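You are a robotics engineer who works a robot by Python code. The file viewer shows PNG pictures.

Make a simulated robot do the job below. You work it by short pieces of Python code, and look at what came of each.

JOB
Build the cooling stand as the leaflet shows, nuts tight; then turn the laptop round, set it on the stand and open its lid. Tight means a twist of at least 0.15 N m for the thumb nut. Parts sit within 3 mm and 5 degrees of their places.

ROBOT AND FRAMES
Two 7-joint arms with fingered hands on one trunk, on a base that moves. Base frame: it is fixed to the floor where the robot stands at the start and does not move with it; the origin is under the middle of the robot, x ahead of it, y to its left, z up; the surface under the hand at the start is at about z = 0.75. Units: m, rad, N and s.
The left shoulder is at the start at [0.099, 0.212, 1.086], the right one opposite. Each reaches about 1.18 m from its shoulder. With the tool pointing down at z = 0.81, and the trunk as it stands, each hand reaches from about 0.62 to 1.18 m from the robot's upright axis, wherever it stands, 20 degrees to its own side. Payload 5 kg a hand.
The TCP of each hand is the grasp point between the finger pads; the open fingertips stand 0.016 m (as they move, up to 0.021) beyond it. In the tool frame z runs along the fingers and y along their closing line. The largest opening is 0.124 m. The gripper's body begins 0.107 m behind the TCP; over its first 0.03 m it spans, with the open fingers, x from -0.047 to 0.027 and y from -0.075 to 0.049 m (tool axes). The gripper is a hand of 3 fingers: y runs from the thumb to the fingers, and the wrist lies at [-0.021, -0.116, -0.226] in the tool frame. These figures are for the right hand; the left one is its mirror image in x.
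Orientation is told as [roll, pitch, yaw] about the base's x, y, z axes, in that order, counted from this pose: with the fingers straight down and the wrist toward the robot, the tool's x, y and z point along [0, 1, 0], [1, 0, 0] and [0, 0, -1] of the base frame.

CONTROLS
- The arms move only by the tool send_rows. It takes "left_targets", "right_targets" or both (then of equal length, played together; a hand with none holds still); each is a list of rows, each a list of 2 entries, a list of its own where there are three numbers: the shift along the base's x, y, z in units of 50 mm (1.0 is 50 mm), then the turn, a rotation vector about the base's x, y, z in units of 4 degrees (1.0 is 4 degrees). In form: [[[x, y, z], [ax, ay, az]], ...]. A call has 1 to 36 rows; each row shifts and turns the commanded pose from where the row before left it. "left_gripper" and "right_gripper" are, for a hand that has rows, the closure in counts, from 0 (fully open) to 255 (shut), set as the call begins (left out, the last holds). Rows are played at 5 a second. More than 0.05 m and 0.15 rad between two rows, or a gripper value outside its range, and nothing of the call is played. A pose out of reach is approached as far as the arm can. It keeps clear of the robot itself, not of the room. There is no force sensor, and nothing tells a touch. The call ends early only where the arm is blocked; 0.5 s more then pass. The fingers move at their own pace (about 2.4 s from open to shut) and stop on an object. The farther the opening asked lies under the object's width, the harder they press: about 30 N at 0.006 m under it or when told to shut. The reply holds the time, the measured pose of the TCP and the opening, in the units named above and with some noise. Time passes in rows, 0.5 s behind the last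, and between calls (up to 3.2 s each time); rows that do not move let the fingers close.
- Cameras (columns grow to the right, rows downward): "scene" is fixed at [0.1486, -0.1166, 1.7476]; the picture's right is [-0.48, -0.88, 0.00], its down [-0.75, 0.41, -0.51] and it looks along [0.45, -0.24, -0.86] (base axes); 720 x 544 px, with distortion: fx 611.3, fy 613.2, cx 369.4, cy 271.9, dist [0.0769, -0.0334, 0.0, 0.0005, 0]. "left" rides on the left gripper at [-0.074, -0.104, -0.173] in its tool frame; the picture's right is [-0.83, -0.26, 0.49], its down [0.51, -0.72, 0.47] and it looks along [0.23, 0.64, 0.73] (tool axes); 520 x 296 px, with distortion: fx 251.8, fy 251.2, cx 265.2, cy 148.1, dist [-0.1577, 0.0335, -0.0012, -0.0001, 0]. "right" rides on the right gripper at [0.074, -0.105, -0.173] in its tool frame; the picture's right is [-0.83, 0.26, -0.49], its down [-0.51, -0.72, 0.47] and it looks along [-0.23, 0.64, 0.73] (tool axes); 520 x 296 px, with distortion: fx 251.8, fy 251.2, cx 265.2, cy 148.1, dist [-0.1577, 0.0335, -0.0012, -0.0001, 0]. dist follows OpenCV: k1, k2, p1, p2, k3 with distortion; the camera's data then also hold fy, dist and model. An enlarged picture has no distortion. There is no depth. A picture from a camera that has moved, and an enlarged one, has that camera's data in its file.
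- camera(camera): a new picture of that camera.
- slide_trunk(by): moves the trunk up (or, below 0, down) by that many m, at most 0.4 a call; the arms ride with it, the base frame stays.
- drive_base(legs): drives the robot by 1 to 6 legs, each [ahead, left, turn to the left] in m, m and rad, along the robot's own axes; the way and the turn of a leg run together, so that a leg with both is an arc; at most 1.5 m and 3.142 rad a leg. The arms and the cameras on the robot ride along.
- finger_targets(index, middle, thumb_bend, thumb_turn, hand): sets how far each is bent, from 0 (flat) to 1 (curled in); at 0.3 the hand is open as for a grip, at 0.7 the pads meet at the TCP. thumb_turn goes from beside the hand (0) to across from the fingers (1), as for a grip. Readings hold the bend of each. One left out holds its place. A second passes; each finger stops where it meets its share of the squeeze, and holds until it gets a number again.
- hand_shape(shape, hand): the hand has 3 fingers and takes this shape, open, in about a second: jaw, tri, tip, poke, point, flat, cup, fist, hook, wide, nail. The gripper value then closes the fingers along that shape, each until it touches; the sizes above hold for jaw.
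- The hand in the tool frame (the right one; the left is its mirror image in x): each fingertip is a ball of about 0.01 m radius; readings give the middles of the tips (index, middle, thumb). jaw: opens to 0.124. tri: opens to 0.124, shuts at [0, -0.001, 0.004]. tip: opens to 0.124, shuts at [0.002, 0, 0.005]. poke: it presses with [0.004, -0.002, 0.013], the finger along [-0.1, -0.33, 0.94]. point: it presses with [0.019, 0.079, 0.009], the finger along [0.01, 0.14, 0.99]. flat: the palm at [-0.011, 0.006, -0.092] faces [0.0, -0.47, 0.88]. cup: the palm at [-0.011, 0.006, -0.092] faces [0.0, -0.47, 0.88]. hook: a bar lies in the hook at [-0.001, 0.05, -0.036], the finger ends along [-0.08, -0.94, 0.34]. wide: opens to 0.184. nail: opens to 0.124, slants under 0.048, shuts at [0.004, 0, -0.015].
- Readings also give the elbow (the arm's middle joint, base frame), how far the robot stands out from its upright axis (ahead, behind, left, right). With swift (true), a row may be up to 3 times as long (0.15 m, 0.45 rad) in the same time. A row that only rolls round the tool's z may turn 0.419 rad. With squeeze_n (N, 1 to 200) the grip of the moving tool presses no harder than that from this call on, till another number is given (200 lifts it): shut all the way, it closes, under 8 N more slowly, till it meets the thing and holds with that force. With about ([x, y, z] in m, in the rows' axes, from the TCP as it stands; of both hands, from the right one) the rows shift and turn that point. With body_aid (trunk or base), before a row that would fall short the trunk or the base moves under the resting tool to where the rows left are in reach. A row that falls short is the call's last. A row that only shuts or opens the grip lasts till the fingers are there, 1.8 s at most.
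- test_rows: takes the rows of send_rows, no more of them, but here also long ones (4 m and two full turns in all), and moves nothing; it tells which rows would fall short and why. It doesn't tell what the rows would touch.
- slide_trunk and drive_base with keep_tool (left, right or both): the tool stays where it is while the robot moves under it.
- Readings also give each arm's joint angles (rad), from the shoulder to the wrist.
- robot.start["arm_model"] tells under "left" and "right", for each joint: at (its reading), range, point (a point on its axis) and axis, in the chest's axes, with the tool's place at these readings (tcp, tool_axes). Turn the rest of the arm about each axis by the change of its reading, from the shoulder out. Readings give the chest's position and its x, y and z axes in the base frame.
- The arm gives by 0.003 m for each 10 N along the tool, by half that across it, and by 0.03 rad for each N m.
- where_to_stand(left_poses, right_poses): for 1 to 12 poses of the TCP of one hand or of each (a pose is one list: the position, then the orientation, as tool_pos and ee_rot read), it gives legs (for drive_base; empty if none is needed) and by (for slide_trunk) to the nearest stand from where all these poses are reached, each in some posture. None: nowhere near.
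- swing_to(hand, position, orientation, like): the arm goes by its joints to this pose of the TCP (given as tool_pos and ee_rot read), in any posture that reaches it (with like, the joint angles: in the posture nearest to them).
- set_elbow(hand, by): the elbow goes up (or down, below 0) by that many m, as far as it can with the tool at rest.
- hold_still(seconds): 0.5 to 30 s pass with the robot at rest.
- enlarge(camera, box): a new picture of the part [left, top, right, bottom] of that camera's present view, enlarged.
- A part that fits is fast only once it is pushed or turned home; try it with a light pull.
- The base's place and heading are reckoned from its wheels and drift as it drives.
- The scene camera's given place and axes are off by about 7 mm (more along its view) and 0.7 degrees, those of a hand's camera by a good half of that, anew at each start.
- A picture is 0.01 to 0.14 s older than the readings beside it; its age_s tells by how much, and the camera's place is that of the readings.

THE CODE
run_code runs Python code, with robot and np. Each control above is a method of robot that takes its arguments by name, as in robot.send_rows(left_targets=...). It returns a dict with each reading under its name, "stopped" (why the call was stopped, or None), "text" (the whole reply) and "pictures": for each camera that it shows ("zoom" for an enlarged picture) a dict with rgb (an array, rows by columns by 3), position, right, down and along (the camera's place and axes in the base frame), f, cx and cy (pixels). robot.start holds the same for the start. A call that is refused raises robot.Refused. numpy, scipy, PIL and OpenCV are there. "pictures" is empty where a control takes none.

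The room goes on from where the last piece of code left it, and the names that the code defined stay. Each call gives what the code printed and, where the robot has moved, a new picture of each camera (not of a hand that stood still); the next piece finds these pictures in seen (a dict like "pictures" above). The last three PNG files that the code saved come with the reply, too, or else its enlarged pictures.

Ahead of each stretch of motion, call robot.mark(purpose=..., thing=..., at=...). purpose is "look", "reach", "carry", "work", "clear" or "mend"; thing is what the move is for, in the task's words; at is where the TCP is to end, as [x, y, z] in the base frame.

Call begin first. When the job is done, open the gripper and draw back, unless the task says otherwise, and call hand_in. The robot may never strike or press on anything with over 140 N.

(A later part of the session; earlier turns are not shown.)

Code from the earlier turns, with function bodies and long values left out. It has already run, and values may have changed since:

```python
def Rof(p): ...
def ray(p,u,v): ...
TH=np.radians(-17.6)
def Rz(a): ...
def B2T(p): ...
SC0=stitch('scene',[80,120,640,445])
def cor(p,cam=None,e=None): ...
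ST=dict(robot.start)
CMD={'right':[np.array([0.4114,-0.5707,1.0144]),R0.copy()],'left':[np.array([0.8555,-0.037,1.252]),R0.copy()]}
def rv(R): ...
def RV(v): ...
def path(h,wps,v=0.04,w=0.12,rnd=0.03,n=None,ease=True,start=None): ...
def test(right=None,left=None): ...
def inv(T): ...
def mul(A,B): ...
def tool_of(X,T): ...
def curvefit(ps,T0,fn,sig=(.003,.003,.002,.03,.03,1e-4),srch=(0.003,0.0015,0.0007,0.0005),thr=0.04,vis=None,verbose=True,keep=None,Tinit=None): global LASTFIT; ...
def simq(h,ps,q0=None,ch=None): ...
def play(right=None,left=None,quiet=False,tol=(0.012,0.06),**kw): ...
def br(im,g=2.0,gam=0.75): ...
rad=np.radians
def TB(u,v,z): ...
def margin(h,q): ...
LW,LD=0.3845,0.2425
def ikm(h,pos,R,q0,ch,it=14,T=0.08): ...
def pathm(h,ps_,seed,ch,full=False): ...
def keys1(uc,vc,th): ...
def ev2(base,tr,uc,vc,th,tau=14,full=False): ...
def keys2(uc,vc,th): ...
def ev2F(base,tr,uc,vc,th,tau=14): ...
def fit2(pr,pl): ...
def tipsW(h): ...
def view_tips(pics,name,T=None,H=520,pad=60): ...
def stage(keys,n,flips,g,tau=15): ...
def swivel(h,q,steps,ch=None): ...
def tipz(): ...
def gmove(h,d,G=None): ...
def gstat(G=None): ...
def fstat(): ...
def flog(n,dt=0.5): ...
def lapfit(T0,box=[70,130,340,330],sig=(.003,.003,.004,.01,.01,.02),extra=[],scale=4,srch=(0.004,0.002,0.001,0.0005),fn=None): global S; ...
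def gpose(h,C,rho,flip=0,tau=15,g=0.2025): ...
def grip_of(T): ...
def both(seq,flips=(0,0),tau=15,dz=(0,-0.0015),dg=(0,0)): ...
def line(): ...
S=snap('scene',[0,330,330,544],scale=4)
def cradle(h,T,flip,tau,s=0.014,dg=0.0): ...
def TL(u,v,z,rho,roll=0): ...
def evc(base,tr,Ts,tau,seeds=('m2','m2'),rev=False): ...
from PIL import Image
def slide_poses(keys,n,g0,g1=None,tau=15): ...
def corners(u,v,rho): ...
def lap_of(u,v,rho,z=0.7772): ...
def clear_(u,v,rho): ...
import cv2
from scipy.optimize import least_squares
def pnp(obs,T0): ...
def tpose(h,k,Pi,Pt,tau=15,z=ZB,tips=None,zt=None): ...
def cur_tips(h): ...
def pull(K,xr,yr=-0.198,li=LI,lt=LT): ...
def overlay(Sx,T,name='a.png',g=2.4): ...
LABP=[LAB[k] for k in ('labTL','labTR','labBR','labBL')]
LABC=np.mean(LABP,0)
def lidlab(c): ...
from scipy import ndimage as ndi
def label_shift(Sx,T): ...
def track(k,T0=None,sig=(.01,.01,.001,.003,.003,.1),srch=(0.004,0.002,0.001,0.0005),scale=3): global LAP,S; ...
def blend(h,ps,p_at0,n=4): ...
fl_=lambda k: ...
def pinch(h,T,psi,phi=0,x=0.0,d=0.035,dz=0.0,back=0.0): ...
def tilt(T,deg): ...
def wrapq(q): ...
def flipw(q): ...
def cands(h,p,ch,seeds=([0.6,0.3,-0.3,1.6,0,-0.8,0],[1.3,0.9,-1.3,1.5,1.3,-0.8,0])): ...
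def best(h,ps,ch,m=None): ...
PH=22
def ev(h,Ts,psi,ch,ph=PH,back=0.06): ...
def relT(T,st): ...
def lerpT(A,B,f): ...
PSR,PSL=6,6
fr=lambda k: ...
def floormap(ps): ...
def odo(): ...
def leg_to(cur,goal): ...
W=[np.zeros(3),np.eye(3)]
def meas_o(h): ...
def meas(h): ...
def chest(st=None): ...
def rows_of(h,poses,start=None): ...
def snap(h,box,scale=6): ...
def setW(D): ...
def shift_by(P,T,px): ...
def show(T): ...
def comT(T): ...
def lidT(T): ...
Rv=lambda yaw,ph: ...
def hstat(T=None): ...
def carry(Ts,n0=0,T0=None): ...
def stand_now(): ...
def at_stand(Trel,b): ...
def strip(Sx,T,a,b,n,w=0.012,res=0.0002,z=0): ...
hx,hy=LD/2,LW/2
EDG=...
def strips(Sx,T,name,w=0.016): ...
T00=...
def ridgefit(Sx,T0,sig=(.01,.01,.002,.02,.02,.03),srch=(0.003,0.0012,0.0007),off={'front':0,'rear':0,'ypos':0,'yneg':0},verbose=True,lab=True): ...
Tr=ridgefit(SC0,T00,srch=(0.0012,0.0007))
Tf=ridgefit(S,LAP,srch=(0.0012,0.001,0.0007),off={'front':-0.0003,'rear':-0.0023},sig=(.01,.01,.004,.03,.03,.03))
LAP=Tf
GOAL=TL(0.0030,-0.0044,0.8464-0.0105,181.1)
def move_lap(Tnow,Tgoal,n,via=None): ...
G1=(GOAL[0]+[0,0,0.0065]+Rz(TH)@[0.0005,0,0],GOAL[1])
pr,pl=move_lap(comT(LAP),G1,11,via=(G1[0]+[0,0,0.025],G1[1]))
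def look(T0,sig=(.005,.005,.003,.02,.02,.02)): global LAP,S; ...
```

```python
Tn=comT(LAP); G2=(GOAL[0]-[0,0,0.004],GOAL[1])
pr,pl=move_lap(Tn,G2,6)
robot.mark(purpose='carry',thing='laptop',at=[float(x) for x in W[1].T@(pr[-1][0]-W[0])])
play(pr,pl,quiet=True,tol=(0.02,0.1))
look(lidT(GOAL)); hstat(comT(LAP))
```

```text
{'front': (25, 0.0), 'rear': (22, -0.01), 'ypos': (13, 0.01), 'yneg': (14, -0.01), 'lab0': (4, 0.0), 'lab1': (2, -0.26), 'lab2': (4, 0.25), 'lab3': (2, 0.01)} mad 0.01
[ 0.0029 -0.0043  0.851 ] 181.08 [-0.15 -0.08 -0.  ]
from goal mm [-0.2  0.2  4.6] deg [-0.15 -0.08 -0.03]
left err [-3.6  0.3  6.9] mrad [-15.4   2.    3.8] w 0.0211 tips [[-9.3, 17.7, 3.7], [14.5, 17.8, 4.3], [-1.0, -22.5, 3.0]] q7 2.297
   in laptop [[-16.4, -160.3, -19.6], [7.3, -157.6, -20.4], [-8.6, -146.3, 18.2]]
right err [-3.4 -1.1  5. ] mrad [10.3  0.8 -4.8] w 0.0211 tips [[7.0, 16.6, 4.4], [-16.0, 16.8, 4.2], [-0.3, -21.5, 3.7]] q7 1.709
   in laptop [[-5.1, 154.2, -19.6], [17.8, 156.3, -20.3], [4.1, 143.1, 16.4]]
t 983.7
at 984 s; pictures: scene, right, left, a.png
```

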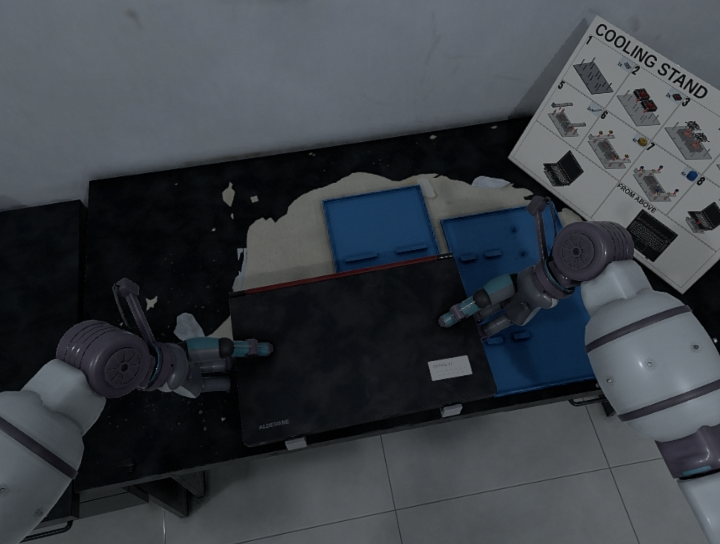

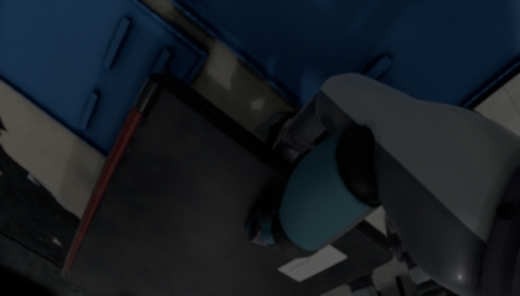

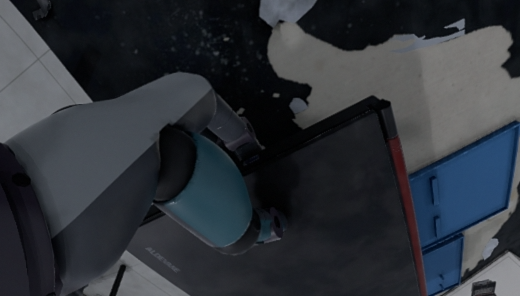

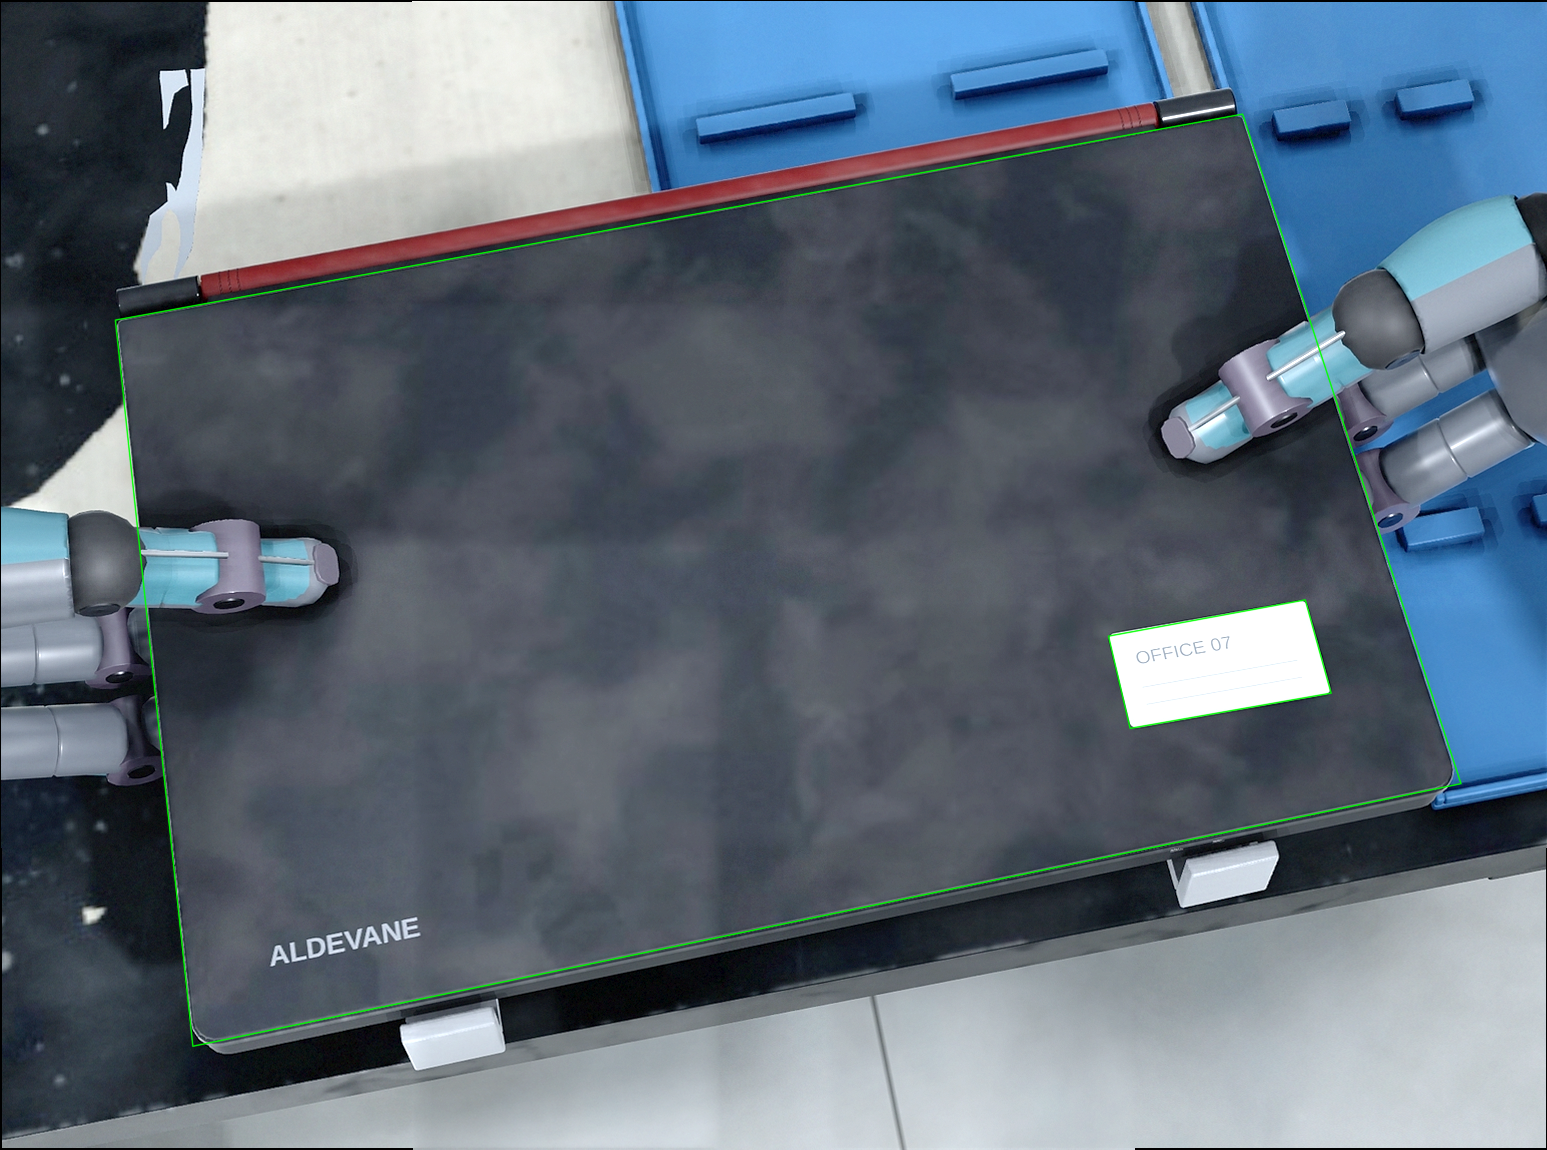

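```python
C=cor(S); Tt=meas('right')
def on_tool_x(P,px,Tt,x):
    o,d=ray(P,*px); o=tool_of(o,Tt); d=Tt[1].T@d; return o+d*(x-o[0])/d[0]
# odometry drift from the thumb tips is under 1 mm, so use the readings
for nm,px,x in (('disc',(1283,420),-0.0105),('mcp ball',(1377,312),0),('nail',(1178,438),0),('disc mcp',(1403,355),-0.012)): print(nm,(1000*on_tool_x(C,px,Tt,x)).round(1))
print(ST['right_fingertips'],Tt[1].T@(Rz(TH)@[1,0,0]))
SF=snap('scene',[320,400,420,450],scale=6); Image.fromarray(br(SF['rgb'],3)).resize((SF['rgb'].shape[1]*2,SF['rgb'].shape[0]*2),Image.LANCZOS).save('a.png')
RA=snap('right',[290,170,420,296],scale=6); Image.fromarray(br(RA['rgb'],4)).save('b.png')
LA=snap('left',[100,170,230,296],scale=6); Image.fromarray(br(LA['rgb'],4)).save('c.png')
```

```text
disc [-10.5 -32.  -24.5]
mcp ball [  0.  -60.2 -64.7]
nail [  0.  -24.4   8.9]
disc mcp [-12.  -49.3 -66.8]
[[0.007, 0.0166, 0.0044], [-0.016, 0.0168, 0.0042], [-0.0003, -0.0215, 0.0037]] [ 0.9945  0.056  -0.0882]
at 984 s; pictures: a.png, b.png, c.png
```

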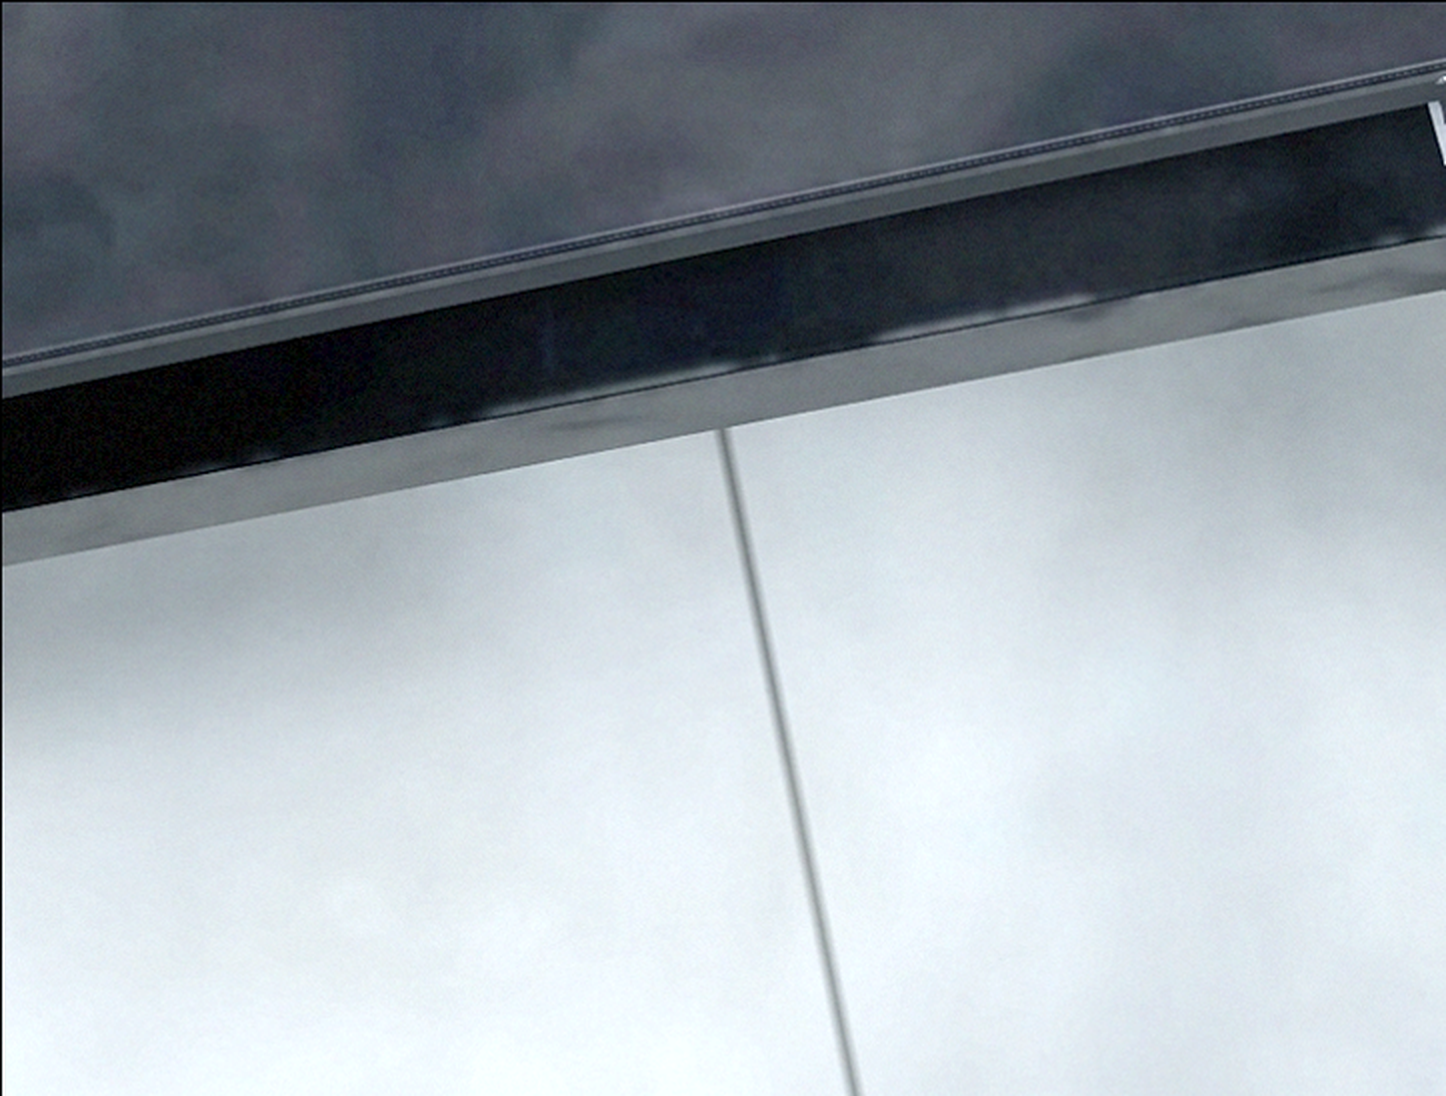

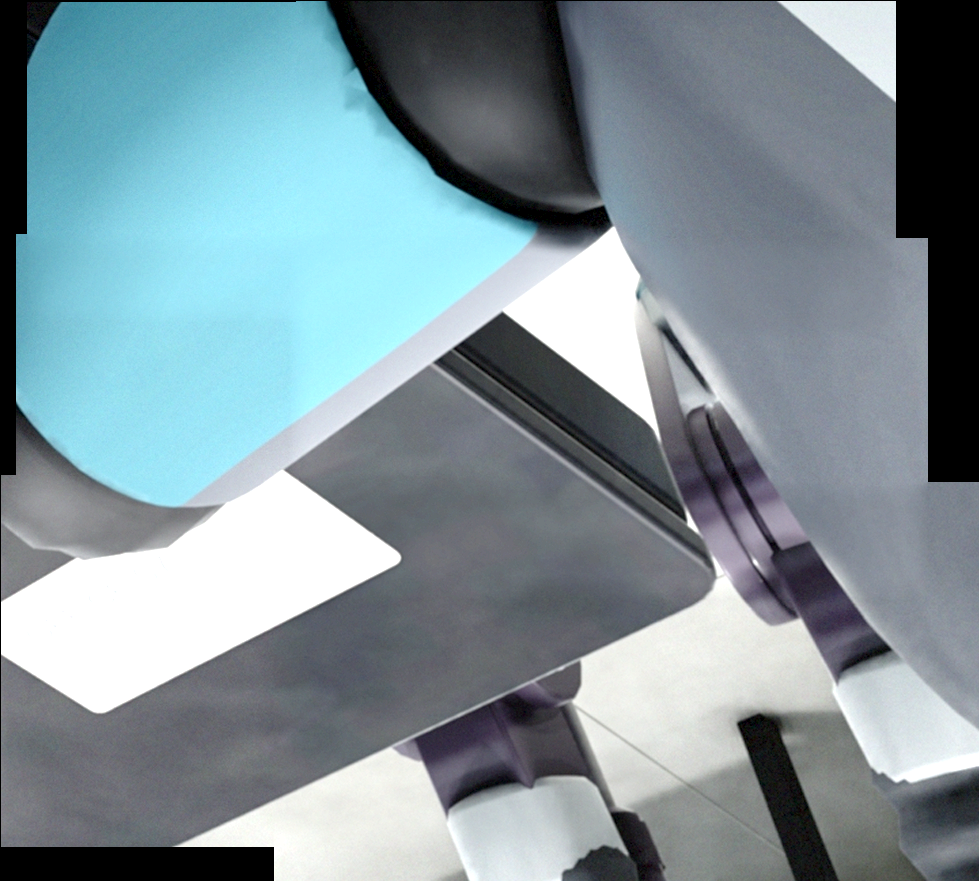

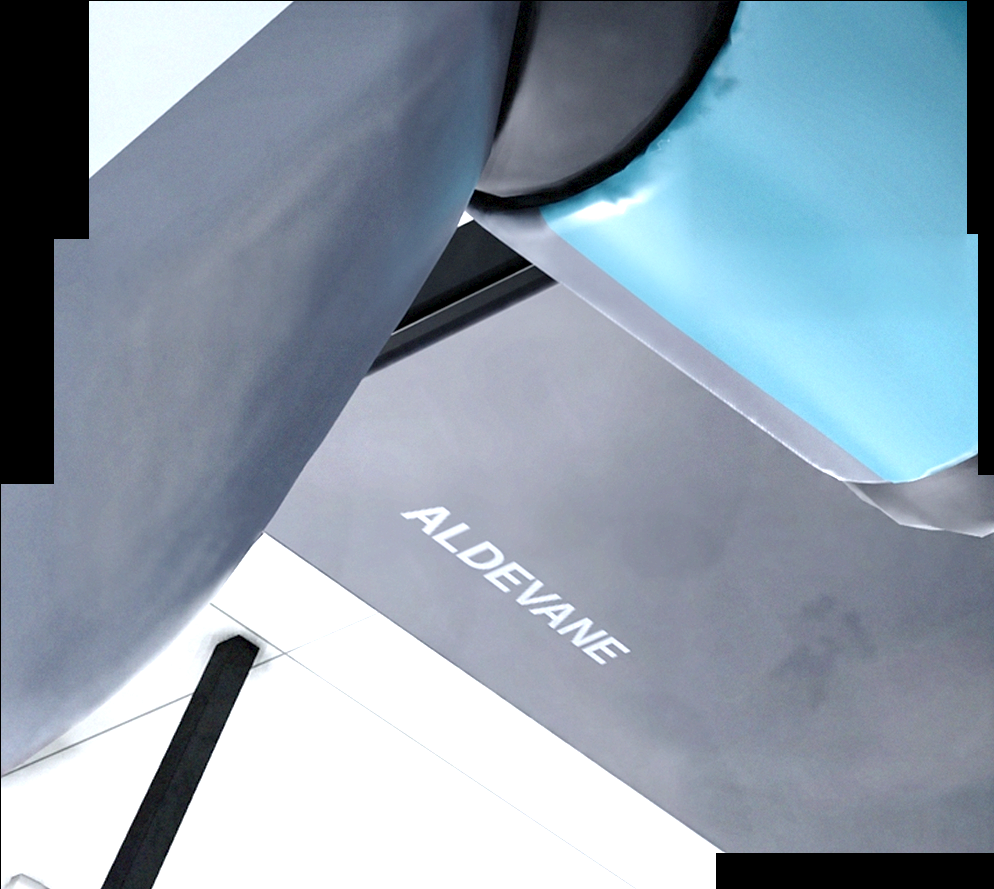

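```python
TCs=comT(LAP); LAPS=LAP
HINGE=(LAP[0]+LAP[1]@[-0.1284,0,-0.0055],Rz(TH+rad(181.08)))   # x toward the front, z up
THT=np.array([0.0005,-0.037,0.0033])
def lidpt(a,r,n,y=0.0):
    a=rad(a); return HINGE[0]+HINGE[1]@np.array([r*np.cos(a)-n*np.sin(a),y,r*np.sin(a)+n*np.cos(a)])
def thumb_at(P,phi,yaw=8,tip=None): R=Rv(yaw,180-phi); return (P-R@(THT if tip is None else tip),R)
YT=0.008
pre=thumb_at(lidpt(0,0.2495+0.03,-0.009,YT),45)
print(B2T(pre[0]))
def backoff(h,b,dz=0,dx=0):
    p,R=CMD[h]; d=R[:,2].copy(); d[2]=0; d/=np.linalg.norm(d); return (p-b*d+[0,0,dz]+TCs[1]@[dx,0,0],R)
r0,l0=backoff('right',0,0.005),backoff('left',0,0.006)
arc=[thumb_at(lidpt(a,0.2495,-0.009,YT),45+max(0,a-15)*0.45) for a in np.linspace(0,110,8)]
for yaw2,ph2,yaw3,ph3 in ((-50,70,-5,115),(-65,60,-25,100),(-40,55,5,95)):
    pr=path('right',[backoff('right',0.07,0.006),(TB(-0.13,-0.275,0.895),Rv(yaw2,ph2)),(TB(-0.21,-0.14,0.895),Rv(yaw3,ph3)),pre],v=0.03,w=0.13,rnd=0.025,start=r0)
    Q=simq('right',pr+arc); print(len(pr),np.min([margin('right',q) for q in Q],0).round(2),'maxstep',np.abs(np.diff(Q[:len(pr)],axis=0)).max(0).round(2),Q[len(pr)-1].round(2),Q[-1].round(2))
    print(test([r0]+pr+arc)[:200])
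print(Q[::2].round(2))
```

```text
[-0.1334 -0.0124  0.8649]
26 [1.54 0.68 1.39 0.05 1.65 0.21 1.31] maxstep [0.03 0.05 0.06 0.09 0.15 0.07 0.03] [ 0.5   0.73 -1.18  2.17 -0.92 -1.    1.49] [ 1.43  0.28 -0.96  1.34  0.67 -1.34  0.58]
every row is in reach
right fingertips at the last pose, as now bent (base frame): [[0.748, -0.358, 1.084], [0.744, -0.38, 1.084], [0.708, -0.358, 1.084]]
24 [1.44 0.73 1.16 0.07 1.65 0.15 1.29] maxstep [0.02 0.05 0.09 0.12 0.14 0.11 0.04] [ 0.7   0.77 -1.41  2.17 -0.91 -1.13  1.6 ] [ 1.53  0.33 -1.13  1.34  0.78 -1.26  0.67]
every row is in reach
right fingertips at the last pose, as now bent (base frame): [[0.747, -0.358, 1.084], [0.744, -0.38, 1.084], [0.708, -0.358, 1.084]]
25 [1.42 0.6  1.66 0.07 1.65 0.21 1.31] maxstep [0.05 0.06 0.04 0.09 0.21 0.1  0.08] [ 0.27  0.62 -0.9   2.17 -0.92 -0.82  1.32] [ 1.34  0.2  -0.79  1.34  0.54 -1.41  0.48]
every row is in reach
right fingertips at the last pose, as now bent (base frame): [[0.748, -0.358, 1.084], [0.744, -0.38, 1.084], [0.708, -0.358, 1.084]]
[[ 0.74  0.49 -0.37  1.43  1.18 -1.67  1.69]
 [ 0.75  0.53 -0.34  1.38  1.21 -1.68  1.62]
 [ 0.76  0.6  -0.4   1.49  1.16 -1.73  1.51]
 [ 0.75  0.68 -0.45  1.64  1.09 -1.77  1.42]
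 [ 0.74  0.77 -0.51  1.8   1.02 -1.79  1.33]
 [ 0.73  0.84 -0.57  1.96  0.92 -1.79  1.24]
 [ 0.67  0.88 -0.61  2.13  0.79 -1.67  1.18]
 [ 0.62  0.91 -0.67  2.27  0.62 -1.56  1.12]
 [ 0.56  0.94 -0.74  2.38  0.41 -1.44  1.05]
 [ 0.5   0.93 -0.83  2.44  0.17 -1.3   0.99]
 [ 0.4   0.83 -0.88  2.4  -0.22 -1.14  1.06]
 [ 0.32  0.71 -0.91  2.28 -0.63 -0.95  1.18]
 [ 0.27  0.62 -0.9   2.17 -0.92 -0.82  1.32]
 [ 0.4   0.62 -0.9   2.25 -0.7  -0.91  1.16]
 [ 0.79  0.54 -0.84  2.28 -0.05 -1.29  0.85]
 [ 1.11  0.39 -0.78  1.93  0.35 -1.45  0.69]
 [ 1.34  0.2  -0.79  1.34  0.54 -1.41  0.48]]
at 984 s; pictures: scene
```

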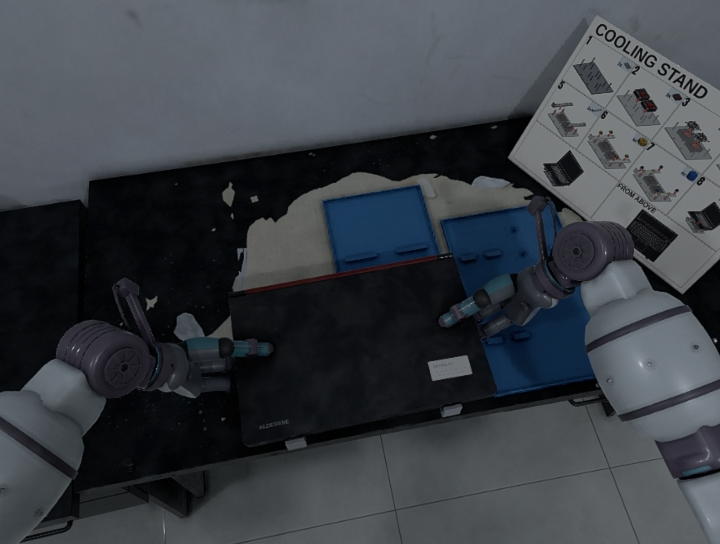

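```python
pr=path('right',[backoff('right',0.07,0.006),(TB(-0.13,-0.27,0.89),Rv(-58,65)),(TB(-0.205,-0.14,0.89),Rv(-15,108)),pre],v=0.03,w=0.135,rnd=0.025,start=r0)
def boxd(X):
    q=tool_of(X,LAPS); d=np.maximum(np.abs(q-[-0.006,0,-0.0107])-[0.128,LW/2,0.0107],0); l=min(np.linalg.norm(np.maximum(np.abs(B2T(X)-[-0.131,v,0.823])-[0.004,0.015,0.013],0)) for v in (0.113,-0.128)); return min(np.linalg.norm(d),l)-0.011
pts=[np.array(a) for a in ((0.008,0.036,0.005),(-0.016,0.036,0.005),(0,-0.037,0.003),(0,-0.042,-0.025),(0,-0.058,-0.065),(0.008,0.048,-0.02),(-0.016,0.048,-0.02))]
print([round(1000*min(boxd(p+R@a) for a in pts)) for p,R in pr])
lw=pinch('left',TCs,PSL,PH,x=0.068,d=-0.04,dz=-0.003)
pl=path('left',[backoff('left',0.072,0.006),lw],v=0.022,rnd=0.02,start=l0)
print([round(1000*min(boxd(p+R@(a*[-1,1,1])) for a in pts)) for p,R in pl])
robot.mark(purpose='clear',thing='laptop',at=[float(x) for x in W[1].T@(backoff('right',0.07,0.006)[0]-W[0])])
play([r0,r0,r0],[l0,l0,l0],quiet=True,right_gripper=148,left_gripper=148,tol=(0.02,0.1)); hstat(TCs)
assert min(ST['left_grip_width'],ST['right_grip_width'])>0.04
pr,pl=fit2(pr,pl)
robot.mark(purpose='reach',thing='laptop lid',at=[float(x) for x in W[1].T@(pre[0]-W[0])])
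play(pr,pl,quiet=True); look(LAPS); hstat(TCs); print(ST['right_joint angles'])
```

```text
[10, 10, 13, 20, 26, 32, 37, 43, 49, 54, 56, 54, 39, 29, 28, 35, 42, 47, 43, 35, 29, 27, 26, 18]
[9, 9, 9, 11, 16, 18, 19, 19, 20]
left err [-2.3 -0.5  0.9] mrad [-3.4  3.5 -6.1] w 0.0519 tips [[-7.9, 35.7, 5.0], [14.6, 35.7, 3.2], [-0.3, -36.2, 4.1]] q7 2.299
   in laptop [[-16.2, -164.6, -36.9], [6.4, -164.4, -36.7], [-9.4, -139.3, 30.5]]
right err [-5.  -1.4  0.7] mrad [-0.2  3.4 -4.5] w 0.052 tips [[7.7, 35.9, 4.5], [-16.3, 36.0, 5.5], [0.2, -37.2, 3.4]] q7 1.716
   in laptop [[-5.1, 160.9, -37.1], [18.9, 162.0, -38.0], [5.9, 138.1, 31.9]]
t 985.5
{'front': (21, -0.01), 'rear': (22, 0.0), 'ypos': (15, 0.01), 'yneg': (15, 0.0), 'lab0': (4, -0.0), 'lab1': (2, -0.25), 'lab2': (4, 0.2), 'lab3': (2, 0.05)} mad 0.01
[ 0.003  -0.0043  0.851 ] 181.08 [-0.13 -0.09 -0.  ]
from goal mm [-0.   0.2  4.6] deg [-0.13 -0.09 -0.02]
left err [-2.2 -0.2  1.6] mrad [-6.1  1.8 -2.7] w 0.0519 tips [[-7.9, 35.7, 5.0], [14.6, 35.7, 3.2], [-0.3, -36.2, 4.1]] q7 2.3
   in laptop [[63.3, -241.4, -36.5], [85.8, -240.7, -35.8], [68.0, -215.0, 30.7]]
right err [-3.7 -1.2 -0.3] mrad [-0.5  3.4 -1.8] w 0.0524 tips [[7.7, 35.9, 4.5], [-16.3, 36.0, 5.5], [0.2, -37.2, 3.4]] q7 1.541
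   in laptop [[112.7, -4.3, 46.0], [109.0, 19.4, 45.4], [164.0, 9.5, -4.8]]
t 990.7
[0.602, 0.756, -1.293, 2.182, -0.913, -1.075, 1.541]
at 991 s; pictures: scene, right, left, a.png
```

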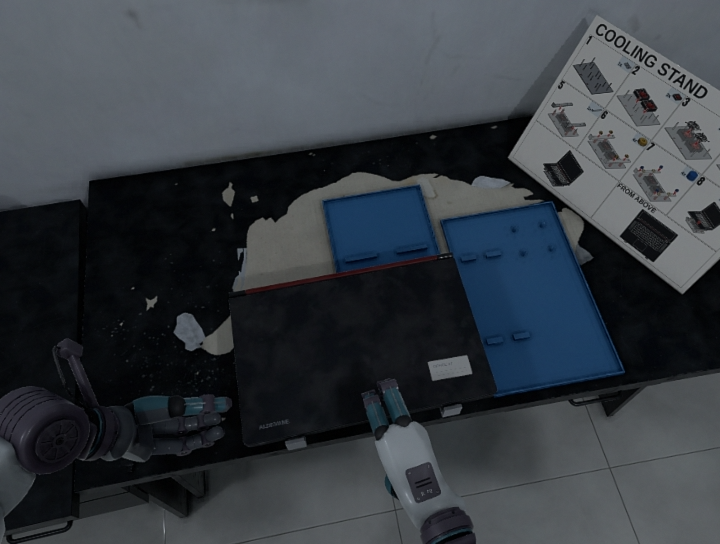

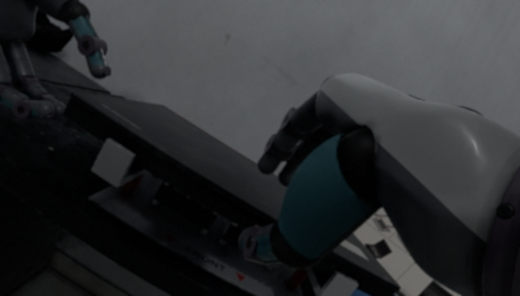

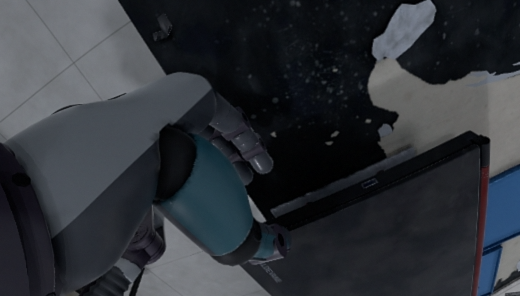

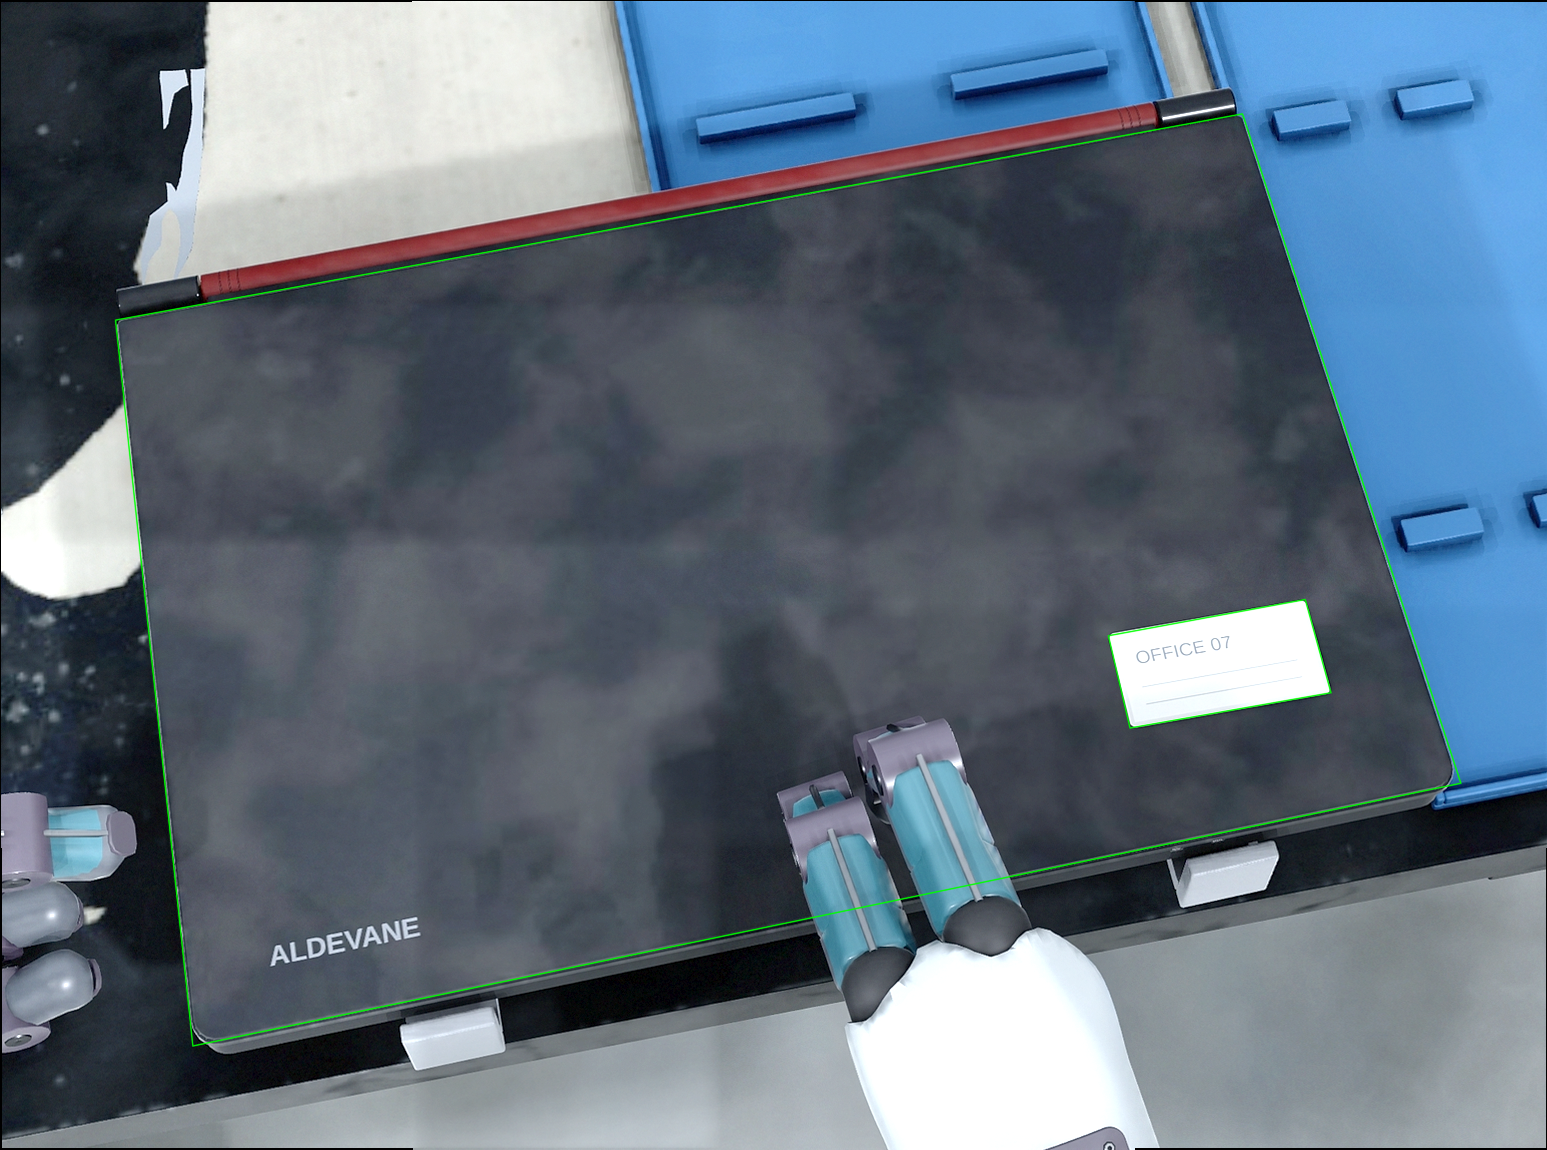

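```python
def avg(h,bx,scale,n=3):
    ps=[snap(h,bx,scale=scale) for _ in range(n)]; p=dict(ps[0]); hh=min(q['rgb'].shape[0] for q in ps); ww=min(q['rgb'].shape[1] for q in ps)
    p['rgb']=np.mean([q['rgb'][:hh,:ww].astype(float) for q in ps],0).round().astype(np.uint8); return p
RA=snap('right',[50,70,290,280],scale=5); Image.fromarray(br(RA['rgb'],6)).save('a.png'); overlay(RA,LAP,'b.png',6)
LA=snap('left',[235,170,335,296],scale=6); Image.fromarray(br(LA['rgb'],4)).save('c.png')
print(B2T(cor(RA)['position']),B2T(cor(LA)['position']))
```

```text
[-0.3405  0.0306  0.9131] [-0.0139  0.3561  1.0018]
at 991 s; pictures: a.png, b.png, c.png
```

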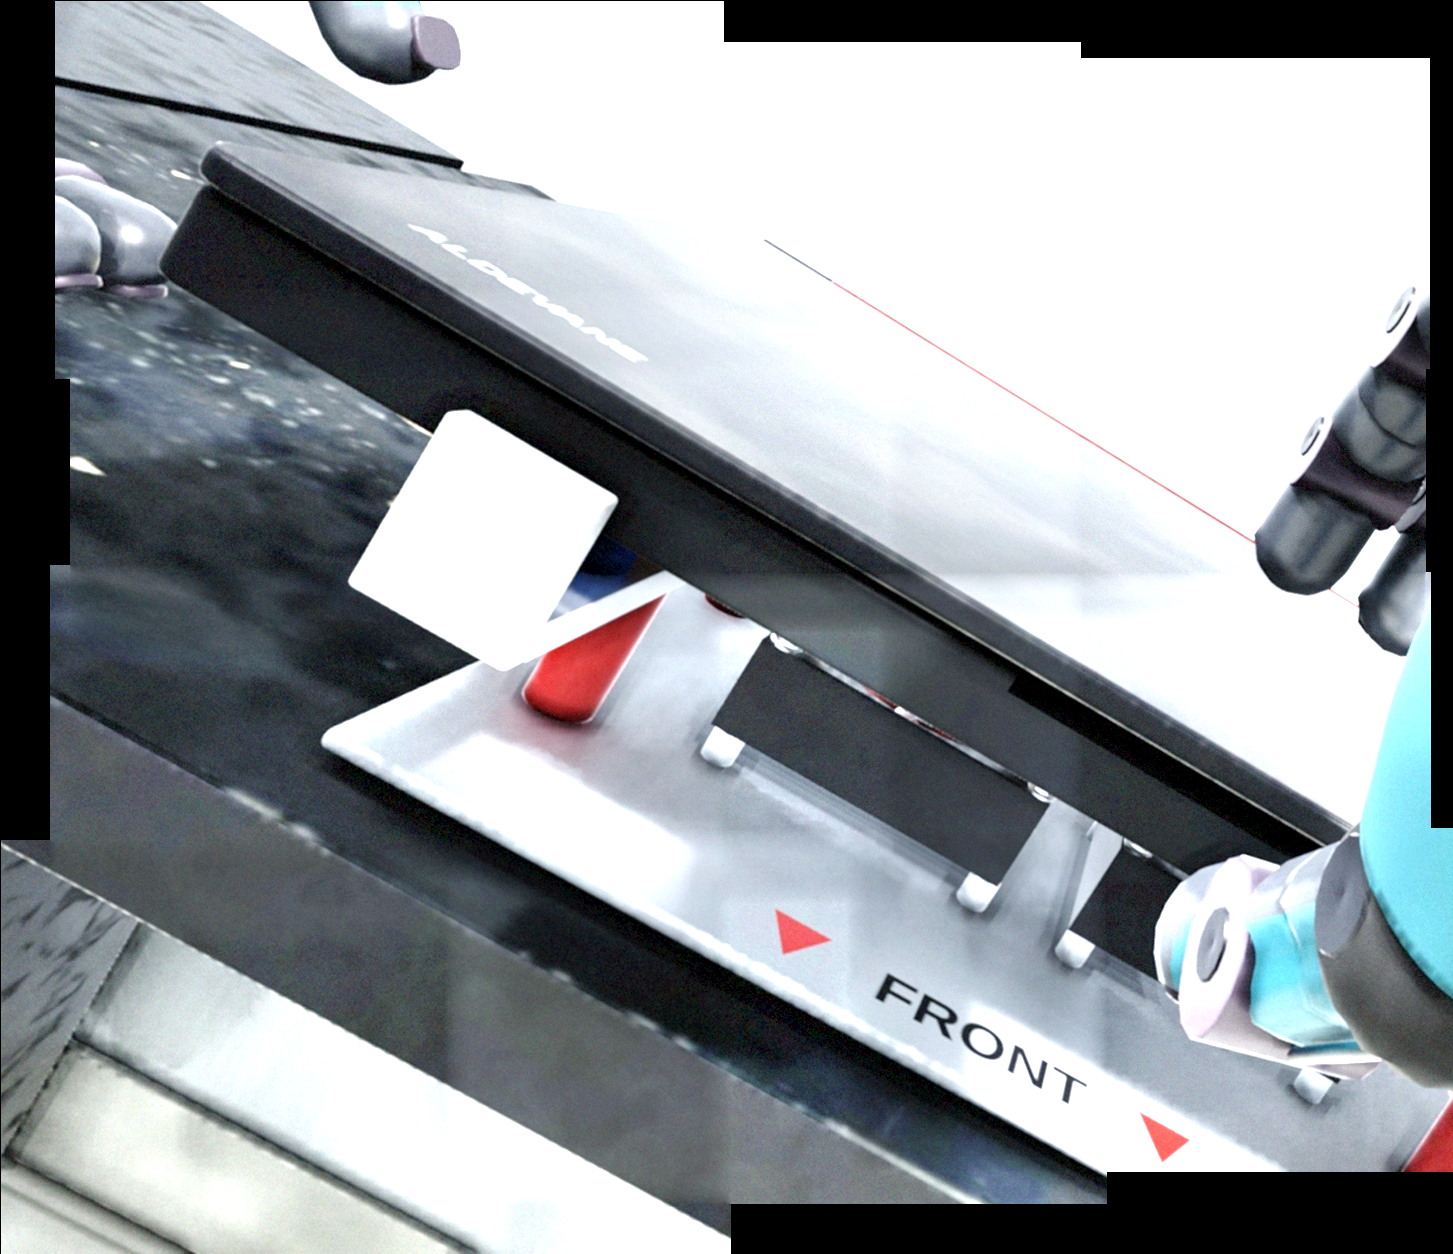

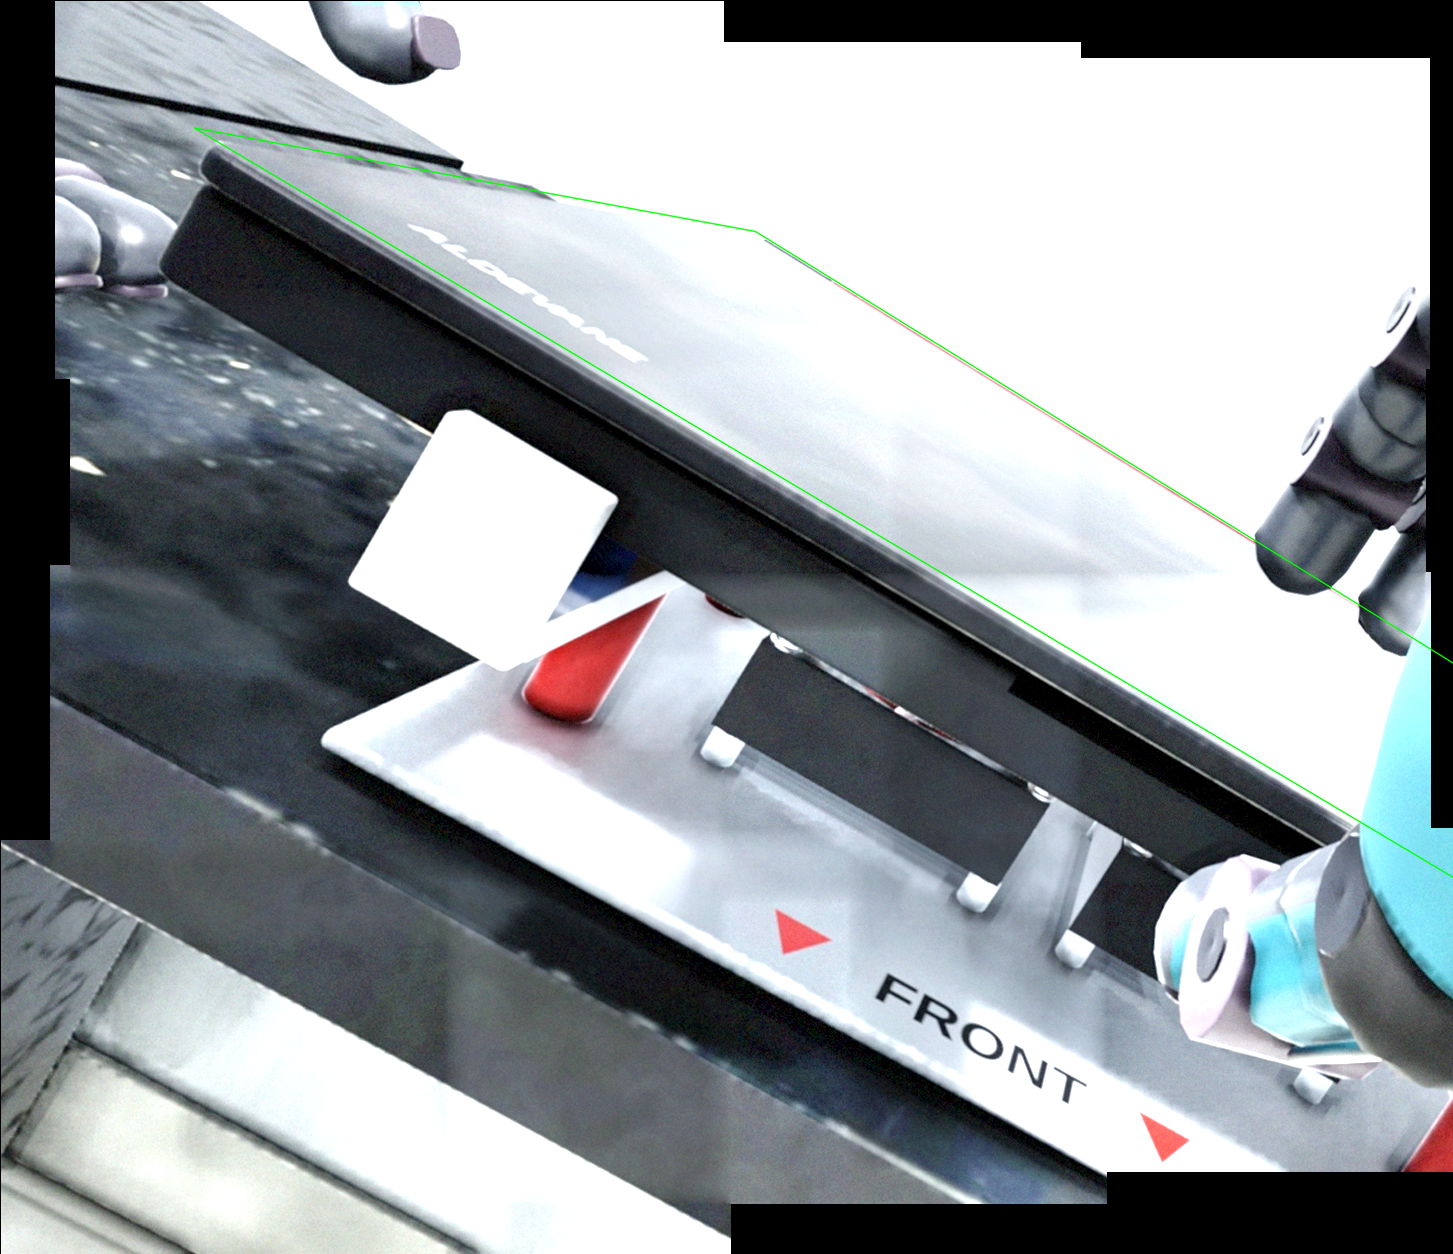

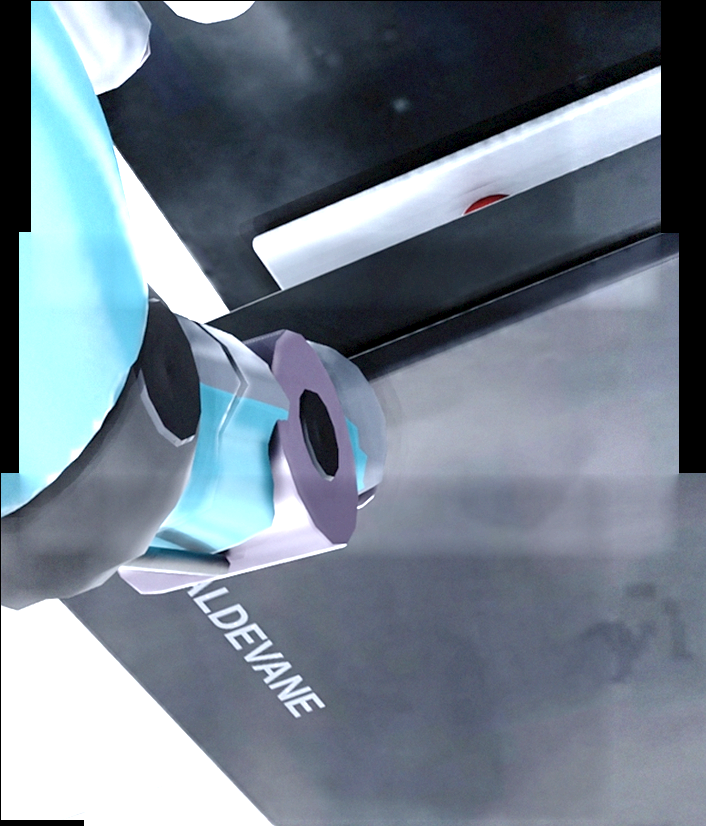

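```python
im,d=strip(RA,LAP,(hx,-0.10,0),(hx,0.0,0),(0,0,-1),w=0.03,res=0.0001)
g=im.astype(float).mean(2)
import scipy.signal as sg
for nm,sl in (('plain',slice(60,130)),('notch',slice(190,240))):
    pf=ndi.gaussian_filter1d(g[:,sl].mean(1),1.5); gr=np.gradient(np.log(pf+2)); pk,_=sg.find_peaks(abs(gr),height=0.012); print(nm,[(round(1000*d[i],1),round(float(gr[i]),3)) for i in pk if -0.003<d[i]<0.027])
Image.fromarray(cv2.resize(br(im[250:],6),(1000,700),interpolation=cv2.INTER_CUBIC)).save('a.png')
im2,d2=strip(S,LAP,(hx,-0.10,0),(hx,-0.03,0),(1,0,0),w=0.01,res=0.0001); pf=ndi.gaussian_filter1d(im2.astype(float).mean((1,2)),1); print([(round(1000*a,1),int(b)) for a,b in zip(d2[80:180:3],pf[80:180:3])])
o=tool_of(cor(RA)['position'],LAP)-[hx,0,0]; o2=tool_of(cor(S)['position'],LAP)-[hx,0,0]; print(o,o[2]/o[0],o2,o2[0]/o2[2])
# pose of the laptop as the right camera sees it
RAc=cor(RA)
for nm,px,z in (('lipTL',(452,410),None),('lipTR',(618,497),None)):
    o_,d_=ray(RAc,*px); o_=B2T(o_); d_=Rz(-TH)@d_; print(nm,(o_+d_*(-0.1372-o_[0])/d_[0]).round(4))
for nm,px in (('notchL',(1012,690)),):
    o_,d_=ray(RAc,*px); o_=tool_of(o_,LAP); d_=LAP[1].T@d_; print(nm,(o_+d_*(hx-0.003-o_[0])/d_[0]).round(4))
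```

```text
plain [(np.float64(1.1), -0.115), (np.float64(1.9), 0.023), (np.float64(2.5), -0.13), (np.float64(6.0), -0.049), (np.float64(6.4), 0.176), (np.float64(7.1), -0.391), (np.float64(8.5), 0.186), (np.float64(9.2), -0.016), (np.float64(10.2), 0.032), (np.float64(12.1), 0.012), (np.float64(12.6), 0.012), (np.float64(23.1), -0.045), (np.float64(23.6), 0.197), (np.float64(25.0), -0.207), (np.float64(26.0), 0.015)]
notch [(np.float64(1.2), -0.164), (np.float64(2.6), -0.064), (np.float64(6.0), -0.038), (np.float64(6.5), 0.281), (np.float64(7.3), -0.495), (np.float64(11.1), 0.016), (np.float64(11.9), 0.198), (np.float64(13.2), 0.014), (np.float64(23.1), -0.028), (np.float64(23.7), 0.311), (np.float64(24.5), -0.037), (np.float64(25.5), -0.041)]
[(np.float64(-2.0), 23), (np.float64(-1.7), 23), (np.float64(-1.4), 22), (np.float64(-1.1), 22), (np.float64(-0.8), 23), (np.float64(-0.5), 29), (np.float64(-0.2), 27), (np.float64(0.1), 18), (np.float64(0.4), 13), (np.float64(0.7), 12), (np.float64(1.0), 22), (np.float64(1.3), 33), (np.float64(1.6), 32), (np.float64(1.9), 25), (np.float64(2.2), 19), (np.float64(2.5), 19), (np.float64(2.8), 20), (np.float64(3.1), 20), (np.float64(3.4), 20), (np.float64(3.7), 20), (np.float64(4.0), 21), (np.float64(4.3), 21), (np.float64(4.6), 11), (np.float64(4.9), 1), (np.float64(5.2), 0), (np.float64(5.5), 1), (np.float64(5.8), 1), (np.float64(6.1), 1), (np.float64(6.4), 1), (np.float64(6.7), 1), (np.float64(7.0), 1), (np.float64(7.3), 1), (np.float64(7.6), 1), (np.float64(7.9), 1)]
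[ 0.2126 -0.0415  0.0615] 0.28910840334457905 [ 0.2595 -0.0587  0.8932] 0.29046444071463423
lipTL [-0.1372  0.1279  0.8359]
lipTR [-0.1372  0.0995  0.8375]
notchL [ 0.1182 -0.037  -0.0123]
at 991 s; pictures: a.png
```

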